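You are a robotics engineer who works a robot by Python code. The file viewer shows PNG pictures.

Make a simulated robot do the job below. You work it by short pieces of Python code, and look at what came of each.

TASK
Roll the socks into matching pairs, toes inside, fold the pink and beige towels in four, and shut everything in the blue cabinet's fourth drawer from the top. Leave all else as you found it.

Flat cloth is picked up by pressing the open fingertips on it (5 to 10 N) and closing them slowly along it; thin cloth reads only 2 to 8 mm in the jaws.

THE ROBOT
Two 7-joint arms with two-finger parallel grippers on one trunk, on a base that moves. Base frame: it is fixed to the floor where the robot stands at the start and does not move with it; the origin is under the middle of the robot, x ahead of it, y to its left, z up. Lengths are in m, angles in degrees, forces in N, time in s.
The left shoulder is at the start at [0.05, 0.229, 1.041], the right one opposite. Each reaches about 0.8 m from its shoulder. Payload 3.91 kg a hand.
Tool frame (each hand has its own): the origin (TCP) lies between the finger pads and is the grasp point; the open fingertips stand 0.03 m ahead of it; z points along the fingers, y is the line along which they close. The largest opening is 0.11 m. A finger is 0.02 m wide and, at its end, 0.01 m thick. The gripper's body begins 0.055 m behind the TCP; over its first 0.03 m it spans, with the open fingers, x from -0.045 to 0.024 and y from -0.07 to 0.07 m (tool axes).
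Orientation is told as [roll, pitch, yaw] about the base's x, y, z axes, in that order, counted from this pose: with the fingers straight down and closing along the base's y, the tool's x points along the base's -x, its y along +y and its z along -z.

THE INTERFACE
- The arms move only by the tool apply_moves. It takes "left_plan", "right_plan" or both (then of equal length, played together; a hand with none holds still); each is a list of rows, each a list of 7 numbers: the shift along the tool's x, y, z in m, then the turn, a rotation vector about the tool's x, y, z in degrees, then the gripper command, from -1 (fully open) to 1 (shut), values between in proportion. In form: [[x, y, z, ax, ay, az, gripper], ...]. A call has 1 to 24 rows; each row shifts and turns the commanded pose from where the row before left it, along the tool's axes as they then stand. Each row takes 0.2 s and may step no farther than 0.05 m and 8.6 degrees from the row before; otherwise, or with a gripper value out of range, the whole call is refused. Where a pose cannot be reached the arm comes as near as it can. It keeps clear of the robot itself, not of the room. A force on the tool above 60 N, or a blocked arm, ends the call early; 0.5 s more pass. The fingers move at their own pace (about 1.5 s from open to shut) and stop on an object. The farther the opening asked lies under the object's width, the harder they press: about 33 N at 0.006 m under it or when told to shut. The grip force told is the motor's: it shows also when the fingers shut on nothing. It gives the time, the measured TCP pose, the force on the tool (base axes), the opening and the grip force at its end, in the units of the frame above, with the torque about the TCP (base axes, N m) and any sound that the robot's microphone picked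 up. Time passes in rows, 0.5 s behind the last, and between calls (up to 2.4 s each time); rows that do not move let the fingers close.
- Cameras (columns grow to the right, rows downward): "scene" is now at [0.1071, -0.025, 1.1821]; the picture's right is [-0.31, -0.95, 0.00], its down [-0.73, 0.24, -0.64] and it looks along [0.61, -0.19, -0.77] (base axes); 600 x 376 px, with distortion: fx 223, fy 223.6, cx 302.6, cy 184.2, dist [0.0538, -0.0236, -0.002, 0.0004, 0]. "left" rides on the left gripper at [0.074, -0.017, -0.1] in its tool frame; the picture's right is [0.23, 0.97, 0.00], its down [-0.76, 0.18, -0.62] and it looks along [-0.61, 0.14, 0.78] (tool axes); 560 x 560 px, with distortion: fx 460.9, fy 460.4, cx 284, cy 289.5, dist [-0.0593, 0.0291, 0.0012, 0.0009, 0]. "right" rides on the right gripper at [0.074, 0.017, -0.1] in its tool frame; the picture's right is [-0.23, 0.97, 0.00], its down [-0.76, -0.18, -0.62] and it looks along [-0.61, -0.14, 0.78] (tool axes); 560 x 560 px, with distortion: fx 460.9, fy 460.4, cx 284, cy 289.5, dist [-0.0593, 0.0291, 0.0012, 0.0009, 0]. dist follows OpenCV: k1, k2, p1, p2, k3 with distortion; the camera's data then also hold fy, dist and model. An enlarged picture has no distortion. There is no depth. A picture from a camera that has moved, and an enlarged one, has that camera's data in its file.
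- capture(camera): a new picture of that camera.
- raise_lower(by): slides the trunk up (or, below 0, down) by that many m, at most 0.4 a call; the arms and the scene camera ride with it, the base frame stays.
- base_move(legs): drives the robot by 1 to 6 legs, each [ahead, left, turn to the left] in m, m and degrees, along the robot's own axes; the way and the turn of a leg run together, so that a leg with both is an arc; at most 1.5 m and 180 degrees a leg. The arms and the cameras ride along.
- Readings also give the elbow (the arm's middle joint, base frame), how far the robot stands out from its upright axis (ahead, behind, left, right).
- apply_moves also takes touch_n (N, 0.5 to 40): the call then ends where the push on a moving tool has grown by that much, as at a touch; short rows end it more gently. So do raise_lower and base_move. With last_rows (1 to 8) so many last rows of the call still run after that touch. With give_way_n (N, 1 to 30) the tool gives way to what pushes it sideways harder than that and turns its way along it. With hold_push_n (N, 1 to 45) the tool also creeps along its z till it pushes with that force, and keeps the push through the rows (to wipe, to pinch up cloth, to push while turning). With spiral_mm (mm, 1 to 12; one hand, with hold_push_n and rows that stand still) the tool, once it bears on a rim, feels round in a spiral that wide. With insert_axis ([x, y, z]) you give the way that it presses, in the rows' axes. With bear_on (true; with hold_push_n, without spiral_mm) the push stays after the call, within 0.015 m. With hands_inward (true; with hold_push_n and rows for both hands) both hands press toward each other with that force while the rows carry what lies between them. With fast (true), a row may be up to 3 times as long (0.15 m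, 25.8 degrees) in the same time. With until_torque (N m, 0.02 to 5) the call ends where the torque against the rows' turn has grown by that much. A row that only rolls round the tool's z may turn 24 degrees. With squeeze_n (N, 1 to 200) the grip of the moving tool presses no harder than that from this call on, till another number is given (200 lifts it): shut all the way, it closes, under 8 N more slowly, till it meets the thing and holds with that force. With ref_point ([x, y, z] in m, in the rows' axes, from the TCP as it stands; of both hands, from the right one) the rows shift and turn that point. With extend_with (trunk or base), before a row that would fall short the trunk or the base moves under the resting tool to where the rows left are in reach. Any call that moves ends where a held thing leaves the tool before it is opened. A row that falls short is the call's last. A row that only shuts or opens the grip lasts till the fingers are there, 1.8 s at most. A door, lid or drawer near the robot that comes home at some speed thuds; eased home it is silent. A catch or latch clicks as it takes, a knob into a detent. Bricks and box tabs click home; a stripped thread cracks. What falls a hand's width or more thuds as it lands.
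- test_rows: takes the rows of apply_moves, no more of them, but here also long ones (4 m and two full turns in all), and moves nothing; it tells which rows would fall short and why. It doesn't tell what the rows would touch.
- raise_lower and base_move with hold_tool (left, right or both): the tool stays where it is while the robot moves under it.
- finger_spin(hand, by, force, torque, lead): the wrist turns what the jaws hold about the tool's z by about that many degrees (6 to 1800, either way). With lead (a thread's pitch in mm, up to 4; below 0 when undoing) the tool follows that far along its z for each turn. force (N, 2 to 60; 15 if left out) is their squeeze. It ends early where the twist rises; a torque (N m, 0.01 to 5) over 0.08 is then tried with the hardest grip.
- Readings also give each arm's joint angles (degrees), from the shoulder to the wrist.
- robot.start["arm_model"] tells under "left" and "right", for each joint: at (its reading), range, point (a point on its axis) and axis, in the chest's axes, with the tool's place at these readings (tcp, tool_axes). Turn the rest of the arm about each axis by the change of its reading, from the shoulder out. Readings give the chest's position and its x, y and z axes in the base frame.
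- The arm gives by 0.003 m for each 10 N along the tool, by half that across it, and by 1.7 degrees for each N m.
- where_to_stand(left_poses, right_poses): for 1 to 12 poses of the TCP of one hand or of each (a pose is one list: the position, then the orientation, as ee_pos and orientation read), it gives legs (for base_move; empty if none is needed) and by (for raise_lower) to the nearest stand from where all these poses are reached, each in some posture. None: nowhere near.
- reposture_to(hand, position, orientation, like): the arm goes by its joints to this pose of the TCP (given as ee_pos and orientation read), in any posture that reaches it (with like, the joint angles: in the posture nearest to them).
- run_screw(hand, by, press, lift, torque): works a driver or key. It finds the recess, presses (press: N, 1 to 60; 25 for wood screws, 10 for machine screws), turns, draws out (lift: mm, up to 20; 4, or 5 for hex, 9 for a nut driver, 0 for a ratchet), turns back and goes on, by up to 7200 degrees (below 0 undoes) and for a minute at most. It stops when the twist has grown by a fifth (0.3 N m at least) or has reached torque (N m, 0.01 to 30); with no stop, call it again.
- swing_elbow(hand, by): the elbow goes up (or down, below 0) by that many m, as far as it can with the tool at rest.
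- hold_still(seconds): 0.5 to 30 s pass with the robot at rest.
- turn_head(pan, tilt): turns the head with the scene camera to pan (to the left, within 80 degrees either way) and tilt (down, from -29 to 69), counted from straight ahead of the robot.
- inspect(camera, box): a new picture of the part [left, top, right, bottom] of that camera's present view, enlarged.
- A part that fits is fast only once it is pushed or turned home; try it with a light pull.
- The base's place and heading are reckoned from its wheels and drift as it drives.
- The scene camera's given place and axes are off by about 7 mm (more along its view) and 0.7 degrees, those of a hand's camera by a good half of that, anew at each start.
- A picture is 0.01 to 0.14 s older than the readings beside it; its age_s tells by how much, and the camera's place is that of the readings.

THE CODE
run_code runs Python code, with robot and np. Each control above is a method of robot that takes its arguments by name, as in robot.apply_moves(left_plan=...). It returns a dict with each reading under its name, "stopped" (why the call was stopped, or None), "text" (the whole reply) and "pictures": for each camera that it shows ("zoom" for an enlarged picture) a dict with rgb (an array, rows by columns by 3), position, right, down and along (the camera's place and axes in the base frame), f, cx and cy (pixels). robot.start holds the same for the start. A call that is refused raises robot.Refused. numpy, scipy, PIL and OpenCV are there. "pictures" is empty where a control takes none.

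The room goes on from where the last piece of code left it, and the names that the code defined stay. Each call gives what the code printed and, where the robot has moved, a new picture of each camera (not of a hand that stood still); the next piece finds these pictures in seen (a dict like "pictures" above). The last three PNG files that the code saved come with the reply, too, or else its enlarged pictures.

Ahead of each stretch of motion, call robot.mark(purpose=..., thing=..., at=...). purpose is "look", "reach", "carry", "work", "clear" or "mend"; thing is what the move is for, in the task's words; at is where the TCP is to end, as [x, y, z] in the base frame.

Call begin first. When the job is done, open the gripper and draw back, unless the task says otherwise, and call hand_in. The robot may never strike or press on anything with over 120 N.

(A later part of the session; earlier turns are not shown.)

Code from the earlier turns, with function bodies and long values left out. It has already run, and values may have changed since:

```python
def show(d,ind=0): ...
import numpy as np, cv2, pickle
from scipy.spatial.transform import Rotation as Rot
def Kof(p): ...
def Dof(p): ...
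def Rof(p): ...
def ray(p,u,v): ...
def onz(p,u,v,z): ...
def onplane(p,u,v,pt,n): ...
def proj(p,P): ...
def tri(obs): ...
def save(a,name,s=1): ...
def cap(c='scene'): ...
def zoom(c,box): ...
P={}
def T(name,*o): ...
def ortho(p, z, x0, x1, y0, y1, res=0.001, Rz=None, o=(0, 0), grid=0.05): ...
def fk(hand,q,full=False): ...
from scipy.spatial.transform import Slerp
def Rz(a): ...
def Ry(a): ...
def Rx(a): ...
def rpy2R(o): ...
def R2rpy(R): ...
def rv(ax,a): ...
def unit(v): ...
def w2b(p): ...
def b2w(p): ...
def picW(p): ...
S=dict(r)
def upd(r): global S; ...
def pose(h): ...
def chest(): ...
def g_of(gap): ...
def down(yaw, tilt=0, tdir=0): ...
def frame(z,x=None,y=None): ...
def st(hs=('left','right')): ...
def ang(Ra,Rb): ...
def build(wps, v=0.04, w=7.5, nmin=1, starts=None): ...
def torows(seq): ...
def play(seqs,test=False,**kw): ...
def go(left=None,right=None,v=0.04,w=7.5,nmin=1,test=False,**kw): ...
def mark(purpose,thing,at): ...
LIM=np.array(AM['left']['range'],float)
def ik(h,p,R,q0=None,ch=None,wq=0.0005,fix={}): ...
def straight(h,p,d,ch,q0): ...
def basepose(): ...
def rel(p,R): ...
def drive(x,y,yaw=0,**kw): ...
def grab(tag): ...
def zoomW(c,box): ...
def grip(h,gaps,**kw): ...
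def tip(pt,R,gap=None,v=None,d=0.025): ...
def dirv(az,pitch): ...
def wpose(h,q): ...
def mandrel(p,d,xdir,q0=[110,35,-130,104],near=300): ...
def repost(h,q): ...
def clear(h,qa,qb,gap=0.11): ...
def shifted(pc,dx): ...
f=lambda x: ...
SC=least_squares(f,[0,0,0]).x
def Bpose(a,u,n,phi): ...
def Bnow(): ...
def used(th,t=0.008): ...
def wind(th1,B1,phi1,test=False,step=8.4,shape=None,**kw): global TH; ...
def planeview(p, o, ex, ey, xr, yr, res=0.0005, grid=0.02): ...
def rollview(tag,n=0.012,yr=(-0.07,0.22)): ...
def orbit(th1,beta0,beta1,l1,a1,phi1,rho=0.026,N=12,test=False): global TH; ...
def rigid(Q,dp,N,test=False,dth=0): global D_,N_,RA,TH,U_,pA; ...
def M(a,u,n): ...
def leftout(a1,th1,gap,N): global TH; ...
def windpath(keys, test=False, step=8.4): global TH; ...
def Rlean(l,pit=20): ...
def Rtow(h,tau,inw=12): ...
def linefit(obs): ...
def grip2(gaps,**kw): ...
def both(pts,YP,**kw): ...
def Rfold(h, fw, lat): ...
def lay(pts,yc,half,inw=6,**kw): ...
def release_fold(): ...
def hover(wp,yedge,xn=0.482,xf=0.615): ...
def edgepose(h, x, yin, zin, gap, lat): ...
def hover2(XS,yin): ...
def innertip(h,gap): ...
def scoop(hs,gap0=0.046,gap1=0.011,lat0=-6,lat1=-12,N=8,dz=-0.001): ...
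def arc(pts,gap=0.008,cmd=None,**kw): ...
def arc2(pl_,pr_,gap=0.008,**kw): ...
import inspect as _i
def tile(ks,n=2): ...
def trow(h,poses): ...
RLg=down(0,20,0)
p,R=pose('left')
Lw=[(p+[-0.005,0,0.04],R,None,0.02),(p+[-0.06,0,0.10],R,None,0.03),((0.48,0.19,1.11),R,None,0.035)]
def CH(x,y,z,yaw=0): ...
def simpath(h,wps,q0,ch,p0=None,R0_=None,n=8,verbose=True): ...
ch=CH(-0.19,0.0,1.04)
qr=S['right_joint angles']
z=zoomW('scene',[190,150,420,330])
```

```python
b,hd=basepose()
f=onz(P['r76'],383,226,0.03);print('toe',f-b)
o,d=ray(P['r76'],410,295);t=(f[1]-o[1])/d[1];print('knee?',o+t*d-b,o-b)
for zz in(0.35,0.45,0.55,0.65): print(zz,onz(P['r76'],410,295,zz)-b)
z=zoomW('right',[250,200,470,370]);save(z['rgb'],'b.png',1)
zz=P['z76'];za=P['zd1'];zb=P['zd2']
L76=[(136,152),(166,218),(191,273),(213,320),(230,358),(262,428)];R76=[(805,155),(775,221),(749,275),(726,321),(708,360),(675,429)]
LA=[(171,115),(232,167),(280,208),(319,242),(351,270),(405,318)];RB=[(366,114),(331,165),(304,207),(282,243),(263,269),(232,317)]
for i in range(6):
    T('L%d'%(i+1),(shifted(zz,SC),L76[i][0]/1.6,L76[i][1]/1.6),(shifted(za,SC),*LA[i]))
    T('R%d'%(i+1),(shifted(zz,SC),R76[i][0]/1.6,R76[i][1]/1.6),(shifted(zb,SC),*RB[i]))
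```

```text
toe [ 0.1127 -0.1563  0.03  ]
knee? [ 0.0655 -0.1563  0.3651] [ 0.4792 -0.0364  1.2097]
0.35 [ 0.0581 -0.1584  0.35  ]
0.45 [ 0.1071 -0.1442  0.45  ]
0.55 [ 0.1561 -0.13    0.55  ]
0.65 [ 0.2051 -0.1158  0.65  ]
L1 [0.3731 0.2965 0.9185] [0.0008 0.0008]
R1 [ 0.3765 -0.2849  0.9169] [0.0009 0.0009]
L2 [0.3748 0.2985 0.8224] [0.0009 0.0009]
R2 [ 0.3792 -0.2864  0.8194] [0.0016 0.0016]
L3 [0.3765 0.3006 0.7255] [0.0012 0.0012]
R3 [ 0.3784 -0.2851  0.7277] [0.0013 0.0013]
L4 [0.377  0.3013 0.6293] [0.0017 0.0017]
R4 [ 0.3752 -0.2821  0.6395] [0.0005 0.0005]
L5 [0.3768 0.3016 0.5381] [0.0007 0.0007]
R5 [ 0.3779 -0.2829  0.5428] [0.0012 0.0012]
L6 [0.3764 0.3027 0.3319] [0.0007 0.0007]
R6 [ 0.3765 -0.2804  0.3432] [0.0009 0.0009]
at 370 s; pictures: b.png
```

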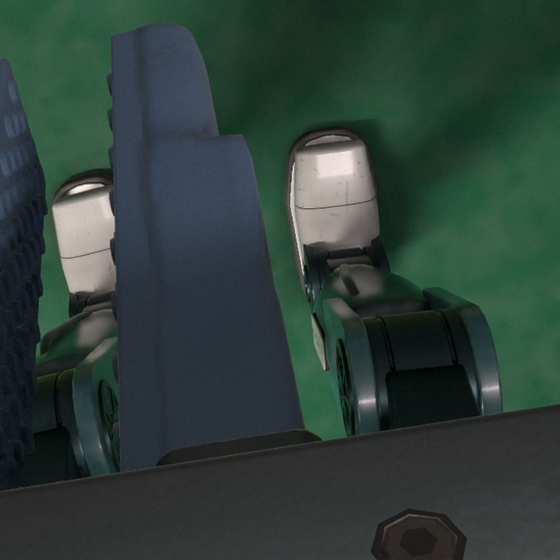

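```python
upd(robot.raise_lower(by=-0.20));st();grab('77')
z=zoomW('scene',[170,130,440,310]);P['z77']=z;save(z['rgb'],'a.png',1.6)
ch=chest();qr=np.array(S['right_joint angles'])
az=25;Rh=frame(dirv(az,0),x=(0,-1,0))
pre=np.array([0.285,-0.145,0.635])
for q0 in([0,25,-34,81,17,21,-85],[10,35,-55,90,40,10,-60],[10,35,-55,90,70,10,-100],[10,35,-55,90,-20,10,-60]):
    q,e,a_=ik('right',pre,Rh,q0,ch);print(np.round(q),e,a_)
    mx=[]
    for f in np.linspace(0,1,11):
        p,R=wpose('right',qr+(q-qr)*f)
        pts=np.array([p+R@np.array(v) for v in[(0,0.04,0.03),(0,-0.04,0.03),(0.095,0.017,-0.1),(-0.045,0,-0.055),(0,0.07,-0.055),(0,-0.07,-0.055)]])
        mx.append((round(pts[:,0].max(),3),*np.round(p,2)))
    print(np.array(mx).T)
```

```text
t 373.6 stopped: None | base [-0.1952 -0.0027] 0.6 chest z 1.0783
left [0.2633 0.2691 0.9106] rpy [  0.2 -19.8   0.4] z [ 0.34  0.01 -0.94] F [ 0.1 -0.8  0. ] gap 0.0236 gf 5.3 q [73.6, 62.6, -68.4, 117.8, 70.7, -87.7, 52.3] elb [0.   0.49 1.04]
right [ 0.2392 -0.0222  0.8945] rpy [   0.2   15.  -179.5] z [ 0.26 -0.   -0.97] F [-0.   0.7  0.1] gap 0.0118 gf 0.1 q [79.5, 19.4, -78.8, 107.2, -112.5, 99.0, 83.7] elb [ 0.15 -0.32  1.03]
[ -1.  20. -30.  74.  17.  26. -89.] 2.3898648349440773e-07 0.00011374495748662648
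[[ 0.305  0.3    0.285  0.275  0.281  0.3    0.324  0.337  0.327  0.335  0.312]
 [ 0.24   0.2    0.16   0.14   0.15   0.17   0.21   0.26   0.29   0.31   0.29 ]
 [-0.02   0.01   0.04   0.07   0.08   0.08   0.06   0.03  -0.02  -0.08  -0.15 ]
 [ 0.89   0.87   0.86   0.87   0.89   0.9    0.9    0.87   0.81   0.73   0.64 ]]
[  1.  23. -36.  74.  29.  27. -97.] 5.310051457712407e-07 0.0005049901433634964
[[ 0.305  0.298  0.28   0.268  0.273  0.293  0.318  0.333  0.324  0.334  0.312]
 [ 0.24   0.19   0.16   0.13   0.14   0.16   0.21   0.25   0.29   0.3    0.29 ]
 [-0.02   0.01   0.04   0.06   0.07   0.07   0.06   0.02  -0.03  -0.08  -0.15 ]
 [ 0.89   0.86   0.86   0.87   0.89   0.91   0.9    0.87   0.81   0.73   0.64 ]]
[  10.   30.  -54.   74.   57.   35. -112.] 6.694961865096342e-07 0.0003460346018777451
[[ 0.305  0.294  0.268  0.248  0.25   0.273  0.302  0.321  0.316  0.329  0.312]
 [ 0.24   0.19   0.14   0.11   0.11   0.14   0.18   0.24   0.28   0.3    0.29 ]
 [-0.02  -0.     0.02   0.04   0.05   0.05   0.04   0.01  -0.03  -0.09  -0.15 ]
 [ 0.89   0.86   0.85   0.87   0.89   0.91   0.9    0.87   0.81   0.73   0.64 ]]
[ -4.  13. -20.  74.  -7.  25. -73.] 6.981717302927653e-07 0.000539661268464539
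[[ 0.305  0.303  0.294  0.289  0.296  0.314  0.334  0.345  0.334  0.337  0.312]
 [ 0.24   0.2    0.18   0.16   0.17   0.19   0.23   0.27   0.3    0.31   0.29 ]
 [-0.02   0.02   0.05   0.08   0.09   0.09   0.07   0.04  -0.01  -0.08  -0.15 ]
 [ 0.89   0.87   0.87   0.88   0.89   0.9    0.89   0.86   0.81   0.73   0.64 ]]
at 374 s; pictures: scene, right, left, a.png
```

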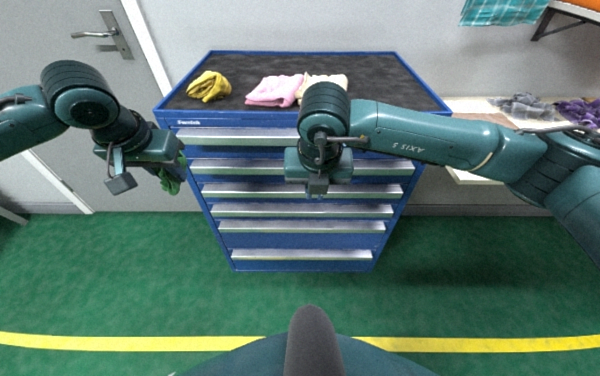

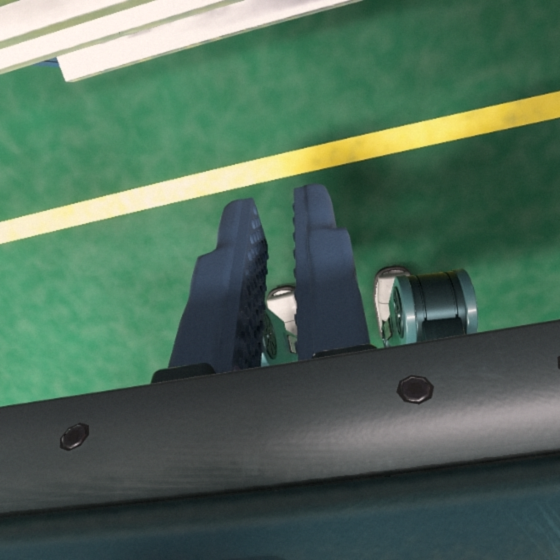

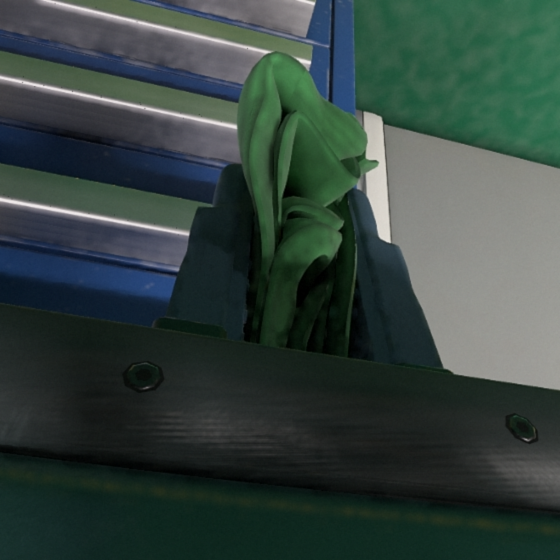

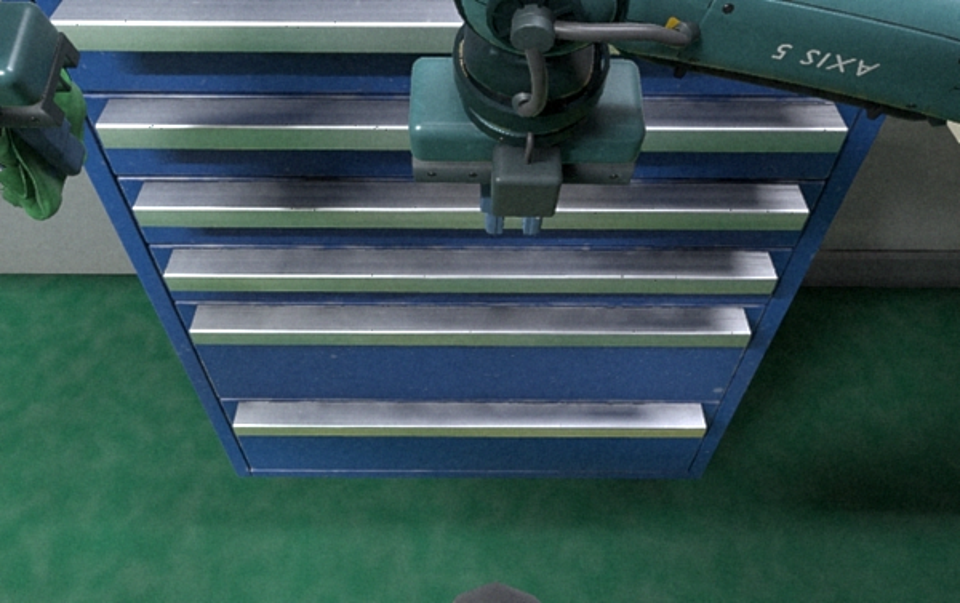

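```python
b,hd=basepose()
for zz in(0.3,0.35,0.4,0.45): print(zz,onz(P['r77'],435,270,zz))
q,e,a_=ik('right',[0.28,-0.148,0.628],Rh,[10,30,-54,74,57,35,-112]);print(q,e)
mark('reach','fourth drawer handle',(0.37,-0.106,0.624))
repost('right',q);st();grab('78')
z=zoomW('scene',[290,170,420,270]);P['z78']=z;save(z['rgb'],'a.png',1.4)
```

```text
0.3 [-0.0263 -0.1843  0.3   ]
0.35 [-0.0045 -0.1741  0.35  ]
0.4 [ 0.0174 -0.1639  0.4   ]
0.45 [ 0.0392 -0.1536  0.45  ]
[   9.5842   30.1226  -55.1836   72.6731   55.9484   36.2576 -111.29  ] 7.868782607221082e-08
t 377.9 stopped: None | base [-0.1952 -0.0027] 0.6 chest z 1.0785
left [0.2635 0.2694 0.9097] rpy [  0.2 -19.8   0.4] z [ 0.34  0.01 -0.94] F [-0.  -0.5  0.3] gap 0.0236 gf 5.2 q [73.5, 62.6, -68.5, 117.8, 70.6, -87.6, 52.3] elb [0.   0.49 1.04]
right [ 0.2804 -0.1485  0.6274] rpy [-90.1   0.1 115.2] z [0.9  0.43 0.  ] F [ 0.3  1.2 -1.9] gap 0.0118 gf 0.1 q [9.7, 30.0, -55.3, 72.2, 55.3, 36.5, -110.6] elb [-0.08 -0.37  0.81]
at 378 s; pictures: scene, right, a.png
```

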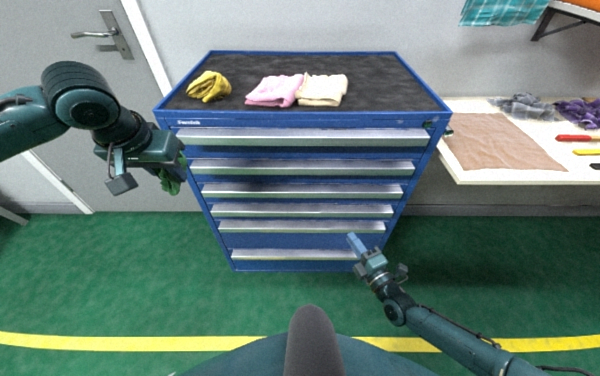

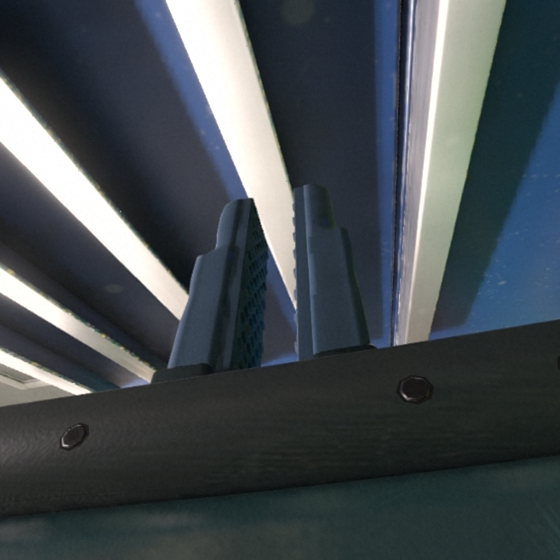

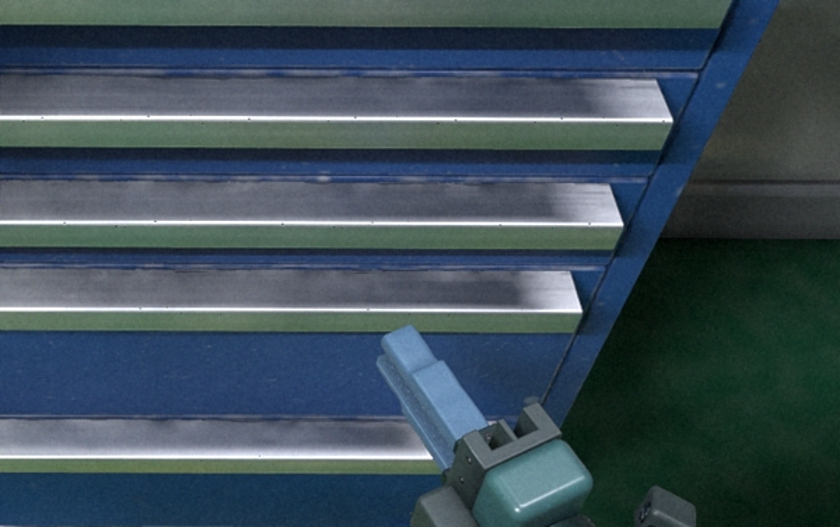

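```python
pc=P['r78']
def onx(p,u,v,x):
    o,d=ray(p,u,v);return o+d*(x-o[0])/d[0]
z=zoomW('right',[120,0,540,420]);save(z['rgb'],'a.png',1.6)
for X in(0.37,0.376,0.382):
    print(X)
    for nm,uv in(('h4 top',(166,0)),('h4 top',(232,160)),('h4 bot',(238,0)),('h4 bot',(283,165)),('h3 top',(0,142)),('h3 bot',(0,72)),('h3 bot',(180,283)),('h5 top',(442,0)),('h5 top',(412,300)),('h5 bot',(505,0)),('h5 bot',(438,300))):
        print('  ',nm,onx(pc,*uv,X))
p,R=pose('right')
print(np.round(proj(pc,[p+R@np.array([0.01,s*0.0059,0.03]) for s in(1,-1)])))
T('h5 back edge',(pc,412,20),(pc,393,300))
```

```text
0.37
   h4 top [ 0.37   -0.1791  0.6505]
   h4 top [ 0.37   -0.1032  0.6526]
   h4 bot [ 0.37   -0.1729  0.6286]
   h4 bot [ 0.37   -0.0926  0.6308]
   h3 top [ 0.37   -0.1439  0.7405]
   h3 bot [ 0.37   -0.1717  0.717 ]
   h3 bot [ 0.37   -0.0018  0.7214]
   h5 top [ 0.37   -0.1555  0.5627]
   h5 top [0.37   0.0932 0.5636]
   h5 bot [ 0.37   -0.15    0.5411]
   h5 bot [0.37   0.1023 0.5421]
0.376
   h4 top [ 0.376  -0.1759  0.6522]
   h4 top [ 0.376  -0.0969  0.6543]
   h4 bot [ 0.376  -0.1695  0.6294]
   h4 bot [ 0.376  -0.086   0.6317]
   h3 top [ 0.376  -0.1393  0.7458]
   h3 bot [ 0.376  -0.1682  0.7213]
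   h3 bot [0.376  0.0085 0.7258]
   h5 top [ 0.376  -0.1514  0.5608]
   h5 top [0.376  0.1073 0.5618]
   h5 bot [ 0.376  -0.1457  0.5384]
   h5 bot [0.376  0.1168 0.5394]
0.382
   h4 top [ 0.382  -0.1727  0.6538]
   h4 top [ 0.382  -0.0907  0.656 ]
   h4 bot [ 0.382  -0.1661  0.6301]
   h4 bot [ 0.382  -0.0793  0.6325]
   h3 top [ 0.382  -0.1347  0.7511]
   h3 bot [ 0.382  -0.1647  0.7256]
   h3 bot [0.382  0.0188 0.7303]
   h5 top [ 0.382  -0.1473  0.5589]
   h5 top [0.382  0.1215 0.5599]
   h5 bot [ 0.382  -0.1414  0.5356]
   h5 bot [0.382  0.1313 0.5367]
[[294. 190.]
 [258. 198.]]
h5 back edge [ 0.2207 -0.2581  0.6096] [0. 0.]
at 378 s; pictures: a.png
```

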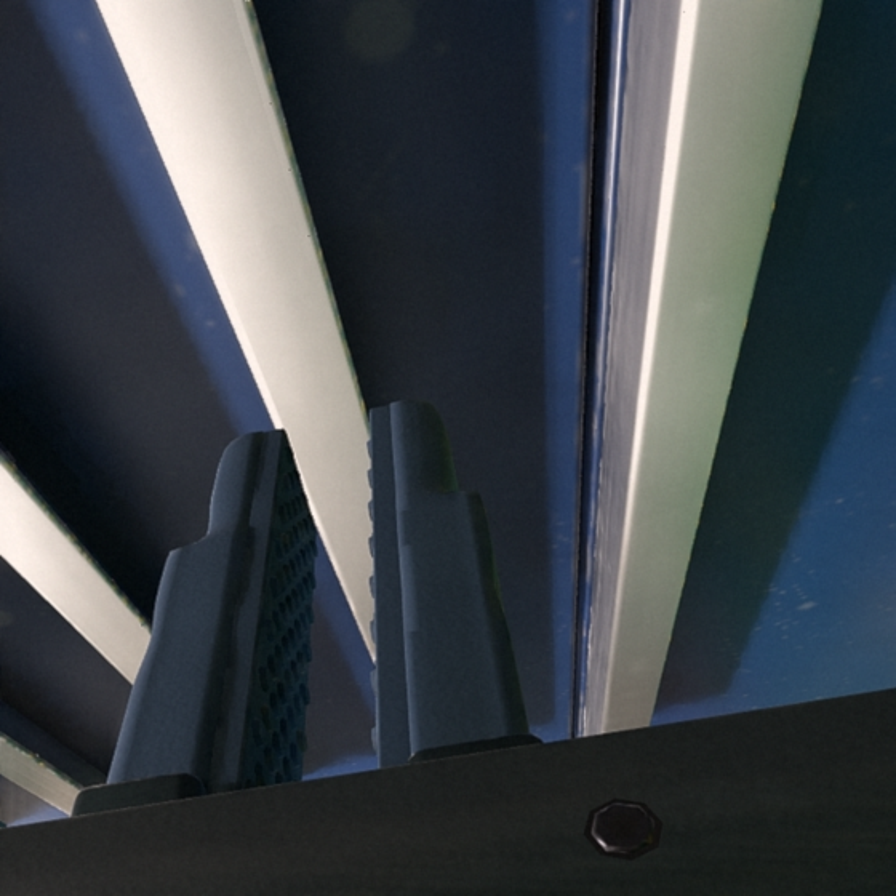

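```python
Rw=[((0.322,-0.128,0.643),Rh,0.05,0.014),((0.372,-0.106,0.643),Rh,0.05,0.012)]
go(right=Rw);st(['right']);grab('79')
z=zoomW('scene',[290,170,420,270]);save(z['rgb'],'a.png',1.4)
```

```text
t 380.2 stopped: None | base [-0.1952 -0.0027] 0.6 chest z 1.0785
right [ 0.3718 -0.1056  0.6438] rpy [-89.8  -0.  114.8] z [ 0.91  0.42 -0.  ] F [ 0.2  1.4 -1.9] gap 0.0498 gf 0.1 q [22.8, 19.0, -55.8, 57.3, 53.1, 30.9, -106.2] elb [-0.02 -0.32  0.81]
at 380 s; pictures: scene, right, a.png
```

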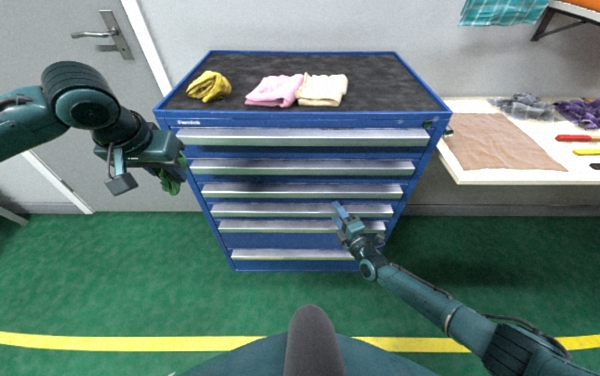

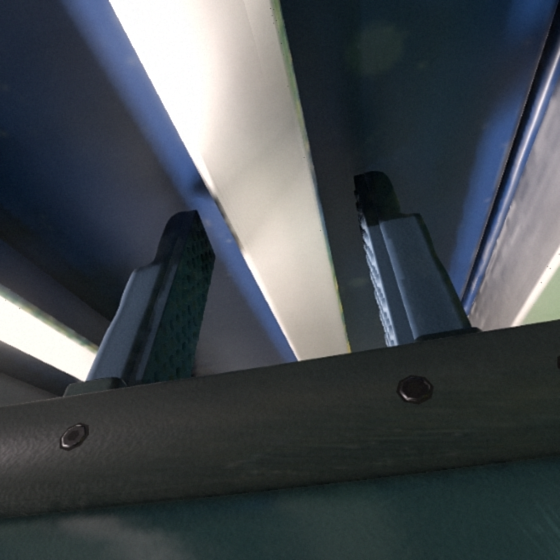

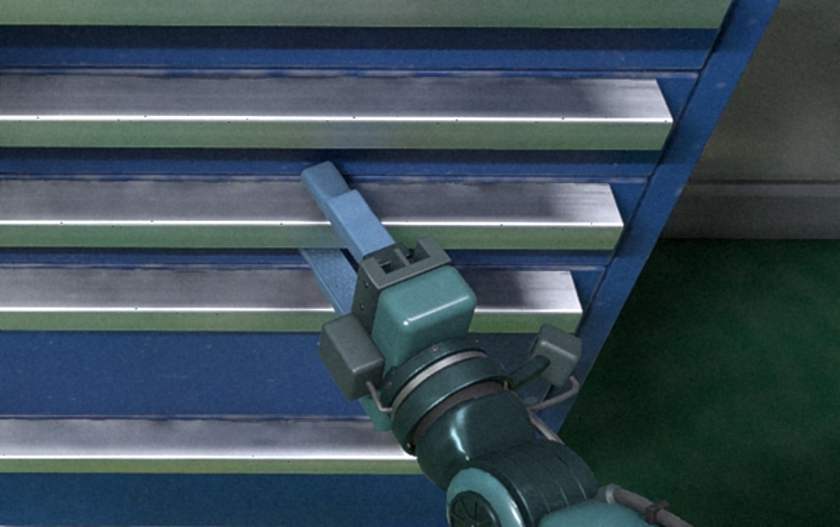

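```python
grip('right',[0.0]);st(['right'])
p,R=pose('right');PH0=p.copy()
mark('work','fourth drawer',p+[-0.32,0,0])
go(right=[(p+[-0.03,0,0],R,None,0.005)],touch_n=35);st(['right']);grab('80')
```

```text
t 380.9 stopped: None | base [-0.1951 -0.0027] 0.6 chest z 1.0783
right [ 0.3715 -0.1058  0.6409] rpy [-90.1  -0.6 114.8] z [0.91 0.42 0.  ] F [ 1.4  1.6 -5. ] gap 0.0243 gf 33.6 q [23.1, 18.8, -56.5, 56.3, 52.8, 32.1, -105.0] elb [-0.01 -0.32  0.81]
t 382.5 stopped: None | base [-0.1952 -0.0027] 0.6 chest z 1.0786
right [ 0.3424 -0.1066  0.6407] rpy [-90.6  -0.6 114.7] z [0.91 0.42 0.01] F [ 2.8 -1.2 -7.8] gap 0.0239 gf 33.0 q [18.4, 21.4, -55.6, 63.1, 55.8, 32.6, -110.2] elb [-0.04 -0.33  0.8 ]
at 383 s; pictures: scene, right
```

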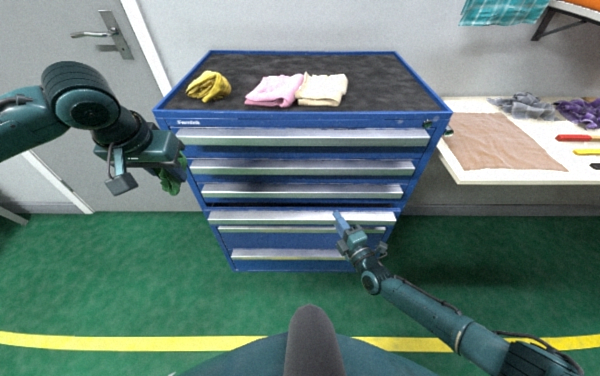

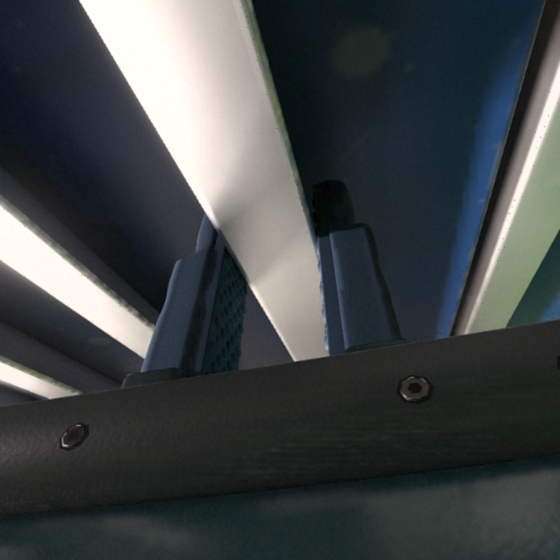

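```python
p,R=pose('right')
go(right=[(p+[-0.02,0,-0.002],R,None,0.012),(p+[-0.17,0,-0.002],R,None,0.022),(p+[-0.19,0,-0.002],R,None,0.012)],give_way_n=10);st(['right']);grab('81')
z=zoomW('scene',[150,170,470,340]);P['z81']=z;save(z['rgb'],'a.png',1.8)
```

```text
t 385.4 stopped: None | base [-0.1952 -0.0027] 0.6 chest z 1.0785
right [ 0.1838 -0.1109  0.6402] rpy [-90.8  -0.9 114. ] z [0.91 0.41 0.01] F [ 3.4 -7.7 -5.7] gap 0.0239 gf 33.1 q [3.0, 34.6, -66.1, 87.5, 72.0, 47.2, -131.6] elb [-0.12 -0.39  0.81]
at 385 s; pictures: scene, right, a.png
```

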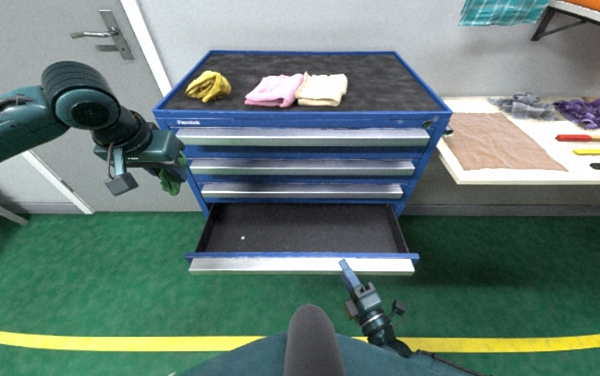

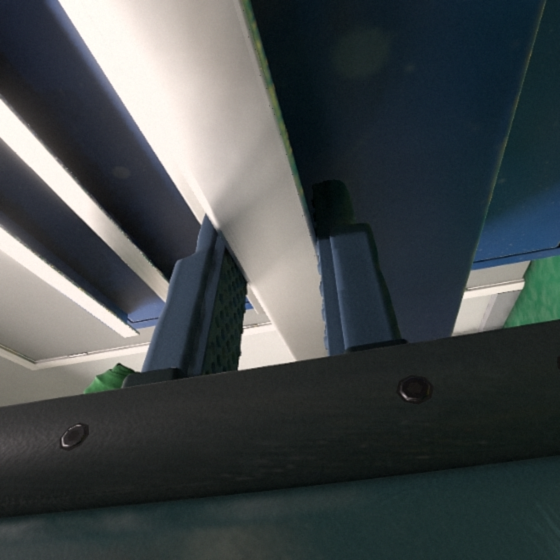

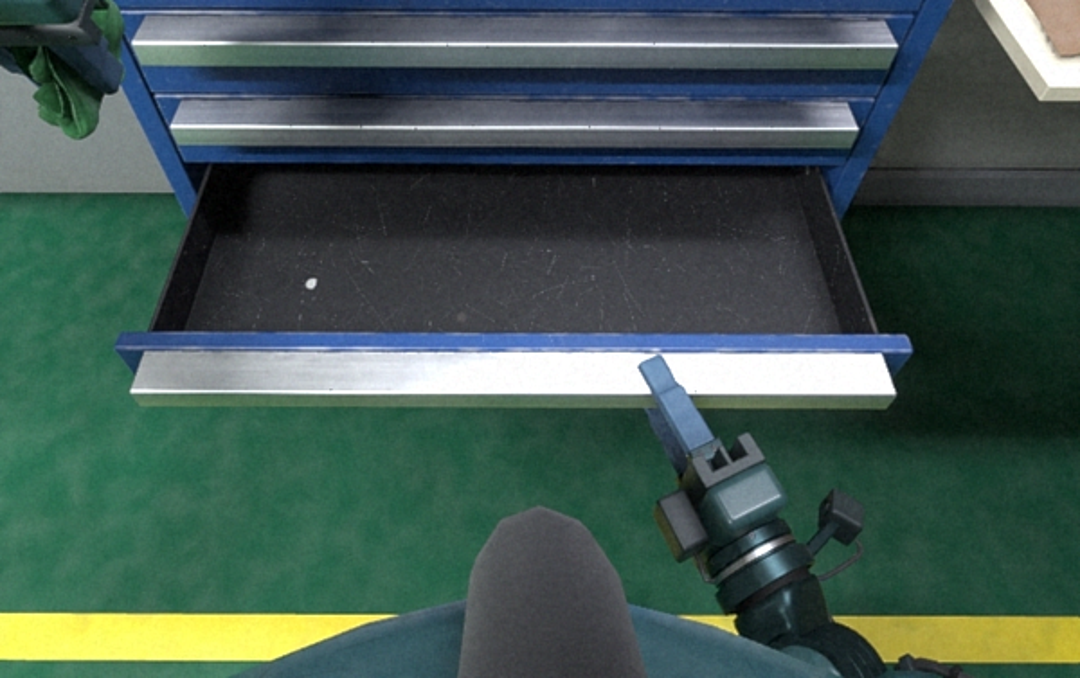

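```python
p,R=pose('right')
Rw=[(p+[-0.135,-0.005,-0.001],R,None,0.006)]
t=go(right=Rw,test=True)
if 'every row' in t['text']:
    go(right=Rw,touch_n=15);st(['right']);grab('82')
    z=zoomW('scene',[130,170,490,376]);P['z82']=z;save(z['rgb'],'a.png',1.8)
```

```text
23 rows; right hand would fall short: row 1, 2, 3, 4, 5, 6, 7, 8, 9, 10, 11, 12, 13, 14, 15, 16, 17, 18, 19, 20, 21, 22, 23 (row 1: the arm would meet the robot's body; short by 0.006 m and 0.0 degrees; no clear posture reaches the last pose from here; it does with the base 0.0 m ahead and 0.1 to the left; with extend_with the robot looks for a place from which the rows are in reach)
at 385 s; pictures: scene
```

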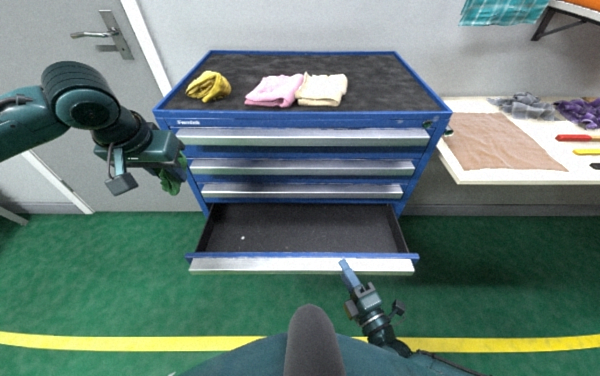

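```python
zz=shifted(P['z81'],SC)
for nm,uv,z_ in(('front top L',(118,335),0.655),('front top R',(905,337),0.655),('handle front L',(131,392),0.645),('handle front R',(896,395),0.645),('floor L',(187,330),0.57),('floor L far',(232,168),0.57),('floor R',(841,332),0.57),('floor R far',(793,170),0.57),('wall top L',(152,330),0.64),('wall top R',(876,332),0.64)):
    print(nm,onz(zz,uv[0]/1.8,uv[1]/1.8,z_))
p,R=pose('right');print('fingertip px',proj(zz,[p+R@np.array([0,-0.022,0.03])])*1.8,proj(P['z81'],[p+R@np.array([0,-0.022,0.03])])*1.8,'seen (651,361)')
RD=Rtow('right',0,0);print(RD)
Rw=[(p+[-0.002,-0.01,0],R,0.05,0.005),(p+[-0.038,-0.075,0.0],R,0.05,0.03),((0.15,-0.20,0.72),frame(dirv(25,30),x=(0,-1,0)),0.0,0.035),((0.25,-0.15,0.73),frame(dirv(15,78),x=(0,-1,0)),0.0,0.035),((0.274,-0.12,0.70),RD,0.0,0.03),((0.274,-0.12,0.655),RD,0.0,0.02)]
t=go(right=Rw+[((0.12,-0.122,0.655),RD,0.0,0.04)],test=True)
```

```text
front top L [0.2224 0.3112 0.655 ]
front top R [ 0.2271 -0.3     0.655 ]
handle front L [0.1817 0.2897 0.645 ]
handle front R [ 0.1854 -0.2824  0.645 ]
floor L [0.2726 0.299  0.57  ]
floor L far [0.4622 0.31   0.57  ]
floor R [ 0.2768 -0.29    0.57  ]
floor R far [ 0.4656 -0.2929  0.57  ]
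wall top L [0.2349 0.294  0.64  ]
wall top R [ 0.2392 -0.2864  0.64  ]
fingertip px [[649.1677 349.131 ]] [[640.134  349.5263]] seen (651,361)
[[ 0. -1.  0.]
 [-1.  0.  0.]
 [ 0. -0. -1.]]
30 rows; every row is in reach
at 385 s; pictures: scene
```

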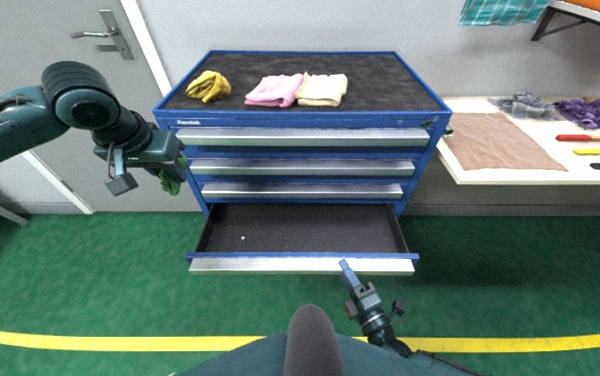

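```python
mark('reach','fourth drawer front',(0.276,-0.12,0.657))
grip('right',[0.05])
p,R=pose('right')
Rw=[(p+[-0.038,-0.075,0.0],R,0.05,0.03),((0.15,-0.20,0.72),frame(dirv(25,30),x=(0,-1,0)),0.0,0.035),((0.25,-0.15,0.73),frame(dirv(15,78),x=(0,-1,0)),0.0,0.035),((0.276,-0.12,0.70),RD,0.0,0.03),((0.276,-0.12,0.657),RD,0.0,0.02)]
go(right=Rw);st(['right']);grab('83')
z=zoomW('scene',[270,170,450,300]);P['z83']=z;save(z['rgb'],'a.png',1.4)
```

```text
t 392.9 stopped: None | base [-0.1952 -0.0027] 0.6 chest z 1.0784
right [ 0.2736 -0.114   0.6582] rpy [ 0.4  0.9 90.7] z [-0.01 -0.02 -1.  ] F [0.2 0.5 0.2] gap 0.0 gf 22.6 q [38.2, 18.2, -53.3, 80.2, 39.6, -93.5, -45.8] elb [ 0.05 -0.31  0.85]
at 394 s; pictures: scene, right, a.png
```

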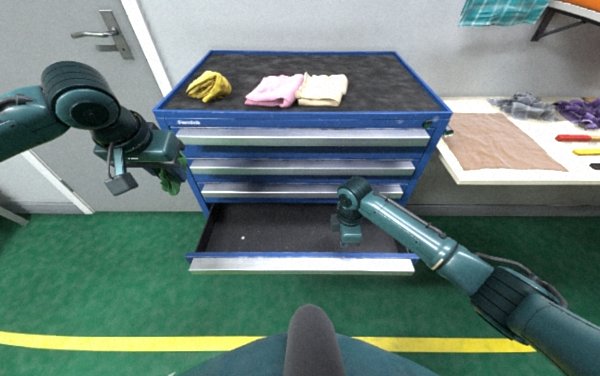

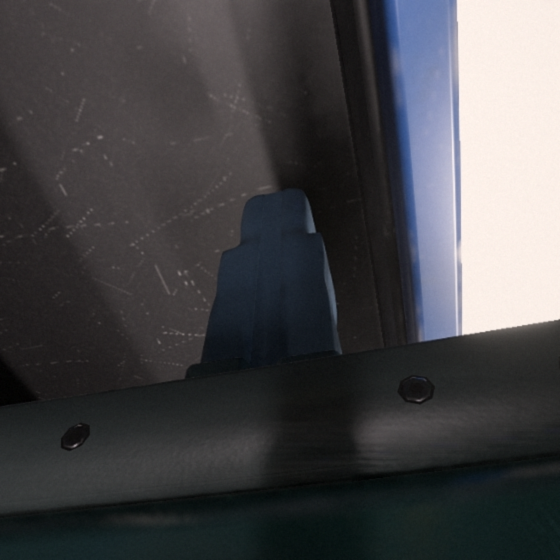

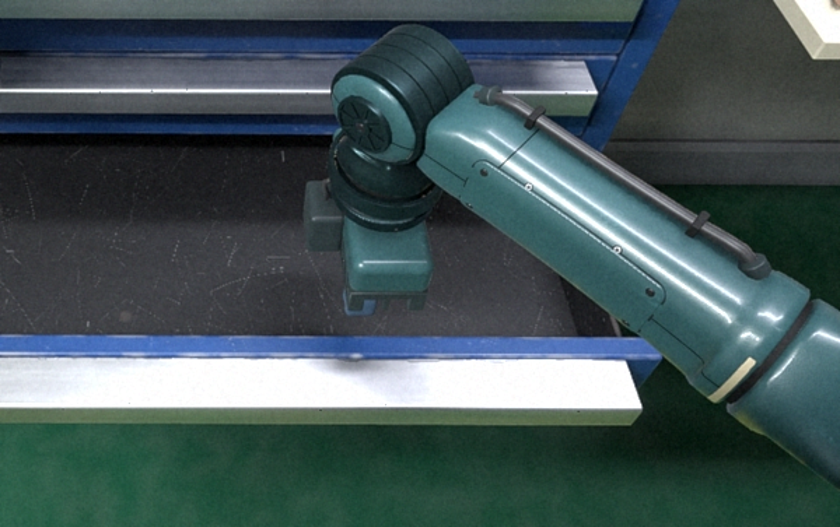

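```python
p,R=pose('right')
mark('work','fourth drawer',(0.116,-0.117,0.657))
go(right=[((0.116,-0.117,0.657),RD,None,0.007)],touch_n=16);st(['right']);grab('84')
z=zoomW('scene',[130,170,490,376]);P['z84']=z;save(z['rgb'],'a.png',1.8)
```

```text
t 400.6 stopped: None | base [-0.1952 -0.0027] 0.6 chest z 1.0784
right [ 0.117  -0.1165  0.6579] rpy [-0.2  0.2 90.3] z [ 0. -0. -1.] F [3.  0.5 3. ] gap 0.0 gf 22.3 q [20.1, 30.2, -57.0, 114.0, 33.2, -98.1, -28.7] elb [-0.04 -0.37  0.82]
at 401 s; pictures: scene, right, a.png
```

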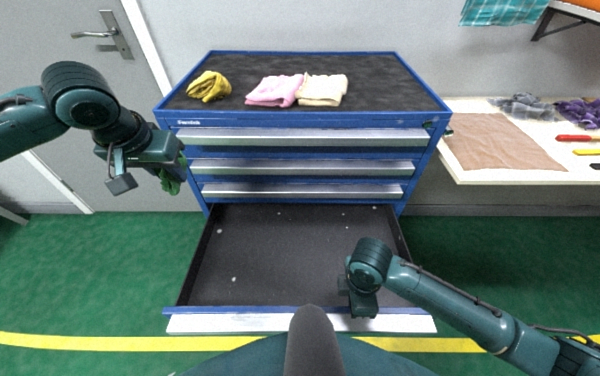

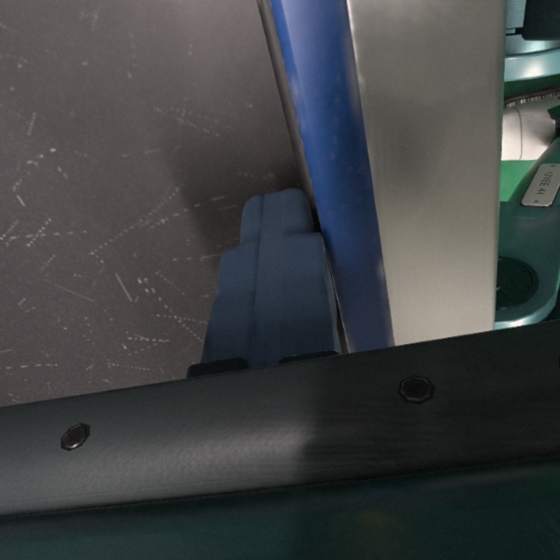

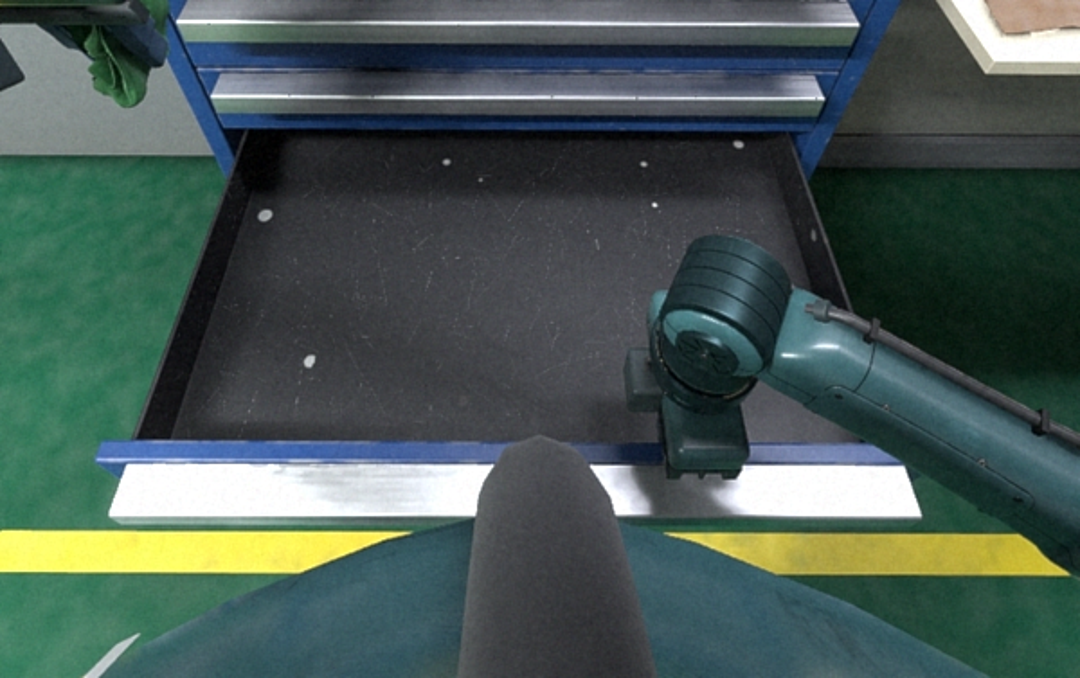

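```python
z1=shifted(P['z81'],SC);z2=shifted(P['z84'],SC)
for zt in(0.645,0.655):
    a=onz(z1,131/1.8,392/1.8,zt);b_=onz(z2,109/1.8,515/1.8,zt);print('handle L',zt,a,b_,a-b_)
    a=onz(z1,896/1.8,395/1.8,zt);b_=onz(z2,922/1.8,516/1.8,zt);print('handle R',zt,a,b_,a-b_)
for zf in(0.56,0.57,0.58,0.59):
    a=onz(z1,311/1.8,283/1.8,zf);b_=onz(z2,310/1.8,361/1.8,zf);print(zf,a,b_,a-b_)
for zf in (0.57,0.58):
  for nm,uv in(('floor L near',(171,438)),('floor L far',(262,140)),('floor R far',(772,140)),('floor R',(815,280))): print(nm,onz(z2,uv[0]/1.8,uv[1]/1.8,zf))
for zf in (0.63,0.64,0.65):
  for nm,uv in(('top L near',(136,438)),('top L far',(247,132)),('top R far',(790,134)),('top R',(848,300))): print(nm,onz(z2,uv[0]/1.8,uv[1]/1.8,zf))
# floor seen by the right camera: wall/floor line in picture 83
for zf in(0.57,0.58,0.59): print(zf,onz(P['r83'],331,0,zf),onz(P['r83'],383,340,zf))
pa=dict(P['r83']);pa['position']=np.array(pa['position'])+[-0.139,0,0]
print('scratch',T('s',(pa,62,189),(P['r84'],119,281)) if False else '')
save(np.hstack([P['r83']['rgb'],P['r84']['rgb']]),'a.png',1.4)
```

```text
handle L 0.645 [0.1817 0.2897 0.645 ] [0.0503 0.2888 0.645 ] [0.1314 0.0009 0.    ]
handle R 0.645 [ 0.1854 -0.2824  0.645 ] [ 0.056  -0.2838  0.645 ] [0.1295 0.0014 0.    ]
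handle L 0.655 [0.1773 0.2845 0.655 ] [0.0482 0.2836 0.655 ] [0.1291 0.0008 0.    ]
handle R 0.655 [ 0.1809 -0.2774  0.655 ] [ 0.0538 -0.2788  0.655 ] [0.1272 0.0013 0.    ]
0.56 [0.3281 0.1999 0.56  ] [0.194  0.1978 0.56  ] [ 0.1341  0.0021 -0.    ]
0.57 [0.322  0.1968 0.57  ] [0.19   0.1947 0.57  ] [0.1321 0.0021 0.    ]
0.58 [0.3159 0.1937 0.58  ] [0.1859 0.1916 0.58  ] [0.13  0.002 0.   ]
0.59 [0.3098 0.1906 0.59  ] [0.1819 0.1886 0.59  ] [0.1279 0.002  0.    ]
floor L near [0.1231 0.299  0.57  ]
floor L far [0.452  0.3117 0.57  ]
floor R far [ 0.4588 -0.2986  0.57  ]
floor R [ 0.2768 -0.2964  0.57  ]
floor L near [0.1201 0.2943 0.58  ]
floor L far [0.4439 0.3068 0.58  ]
floor R far [ 0.4505 -0.2939  0.58  ]
floor R [ 0.2713 -0.2918  0.58  ]
top L near [0.1048 0.2979 0.63  ]
top L far [0.4141 0.3018 0.63  ]
top R far [ 0.4178 -0.2923  0.63  ]
top R [ 0.2251 -0.2924  0.63  ]
top L near [0.1018 0.2927 0.64  ]
top L far [0.4058 0.2966 0.64  ]
top R far [ 0.4094 -0.2873  0.64  ]
top R [ 0.2201 -0.2873  0.64  ]
top L near [0.0988 0.2875 0.65  ]
top L far [0.3974 0.2913 0.65  ]
top R far [ 0.401  -0.2823  0.65  ]
top R [ 0.215  -0.2823  0.65  ]
0.57 [ 0.2449 -0.1668  0.57  ] [0.242  0.0043 0.57  ]
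0.58 [ 0.2456 -0.1678  0.58  ] [ 0.2428 -0.0057  0.58  ]
0.59 [ 0.2463 -0.1689  0.59  ] [ 0.2436 -0.0158  0.59  ]
scratch
at 401 s; pictures: a.png
```

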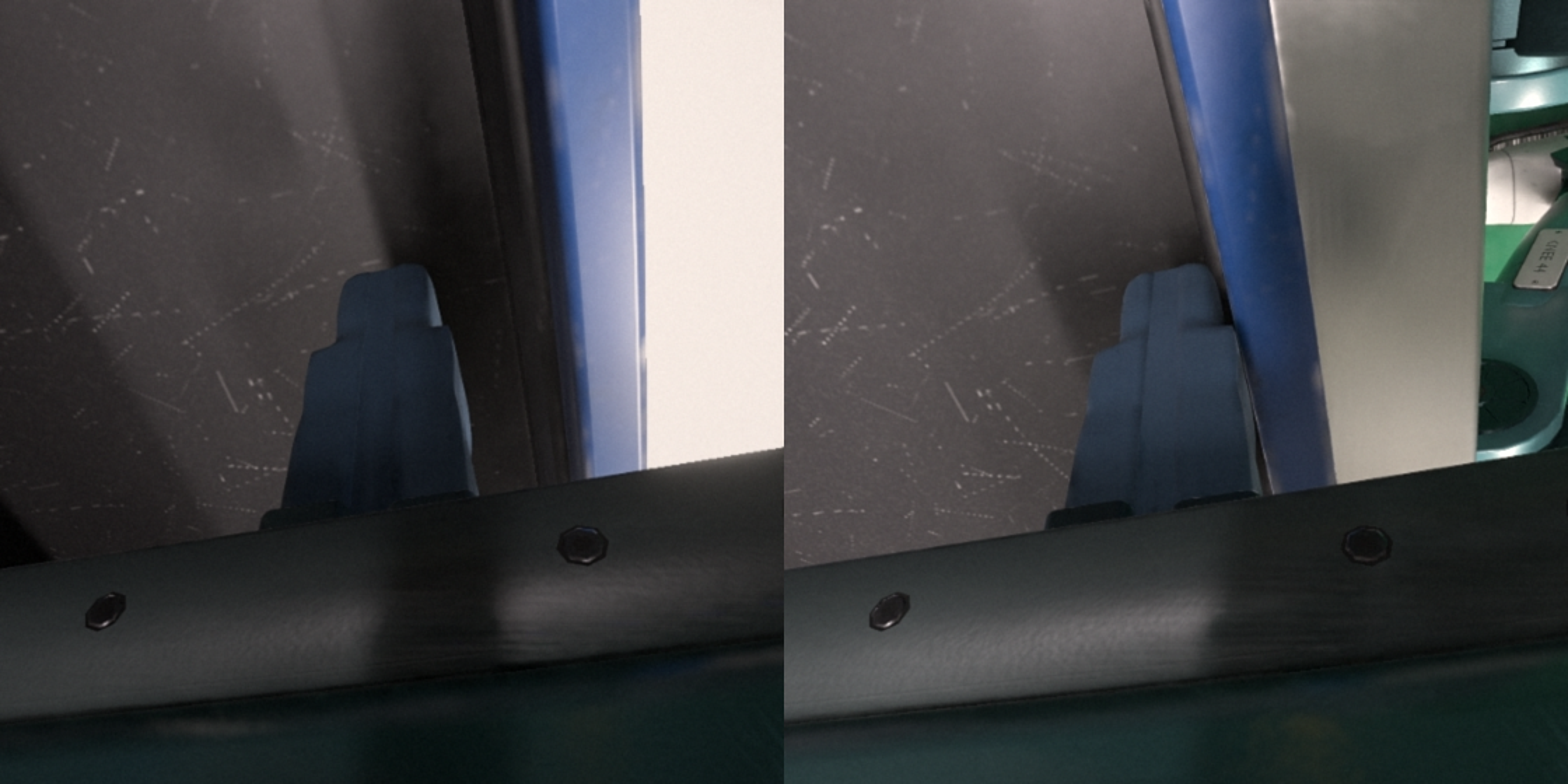

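```python
ZD=0.585
RLp=rv([1,0,0],15)@down(0,20,0);print(RLp[:,2])
pr,_=pose('right')
Lw=[((0.275,0.262,0.85),RLg,None,0.03),((0.30,0.245,0.72),RLp,None,0.035),tip((0.343,0.243,ZD+0.028),RLp,None,0.02)]
Rw=[(pr+[0.015,0,0.05],RD,None),((0.19,-0.20,0.86),Rtow('right',10,10),0.03),((0.24,-0.22,0.98),Rtow('right',15,15),0.03)]
t=go(Lw,Rw,test=True)
if 'fall short' not in t['text']:
    mark('carry','green sock roll',Lw[-1][0])
    go(Lw,Rw);st();grab('85')
    z=zoomW('scene',[170,170,290,280]);P['z85']=z;save(z['rgb'],'a.png',1.4)
```

```text
[ 0.342   0.2432 -0.9077]
12 rows; every row is in reach
t 403.5 stopped: None | base [-0.1952 -0.0027] 0.6 chest z 1.0786
left [0.3345 0.2368 0.6355] rpy [ 15.9 -19.4  -5.7] z [ 0.35  0.24 -0.91] F [-0.1 -0.7  0.3] gap 0.0232 gf 4.9 q [55.0, 34.2, -87.0, 78.6, 37.0, -67.6, 55.2] elb [0.07 0.38 0.93]
right [ 0.238  -0.222   0.9792] rpy [-15.3 -14.6  94. ] z [ 0.25  0.26 -0.93] F [ 0.2  1.1 -0.7] gap 0.03 gf 0.1 q [60.7, 53.6, -37.7, 118.9, 83.6, -101.5, -36.2] elb [ 0.04 -0.47  1.  ]
at 404 s; pictures: scene, right, left, a.png
```

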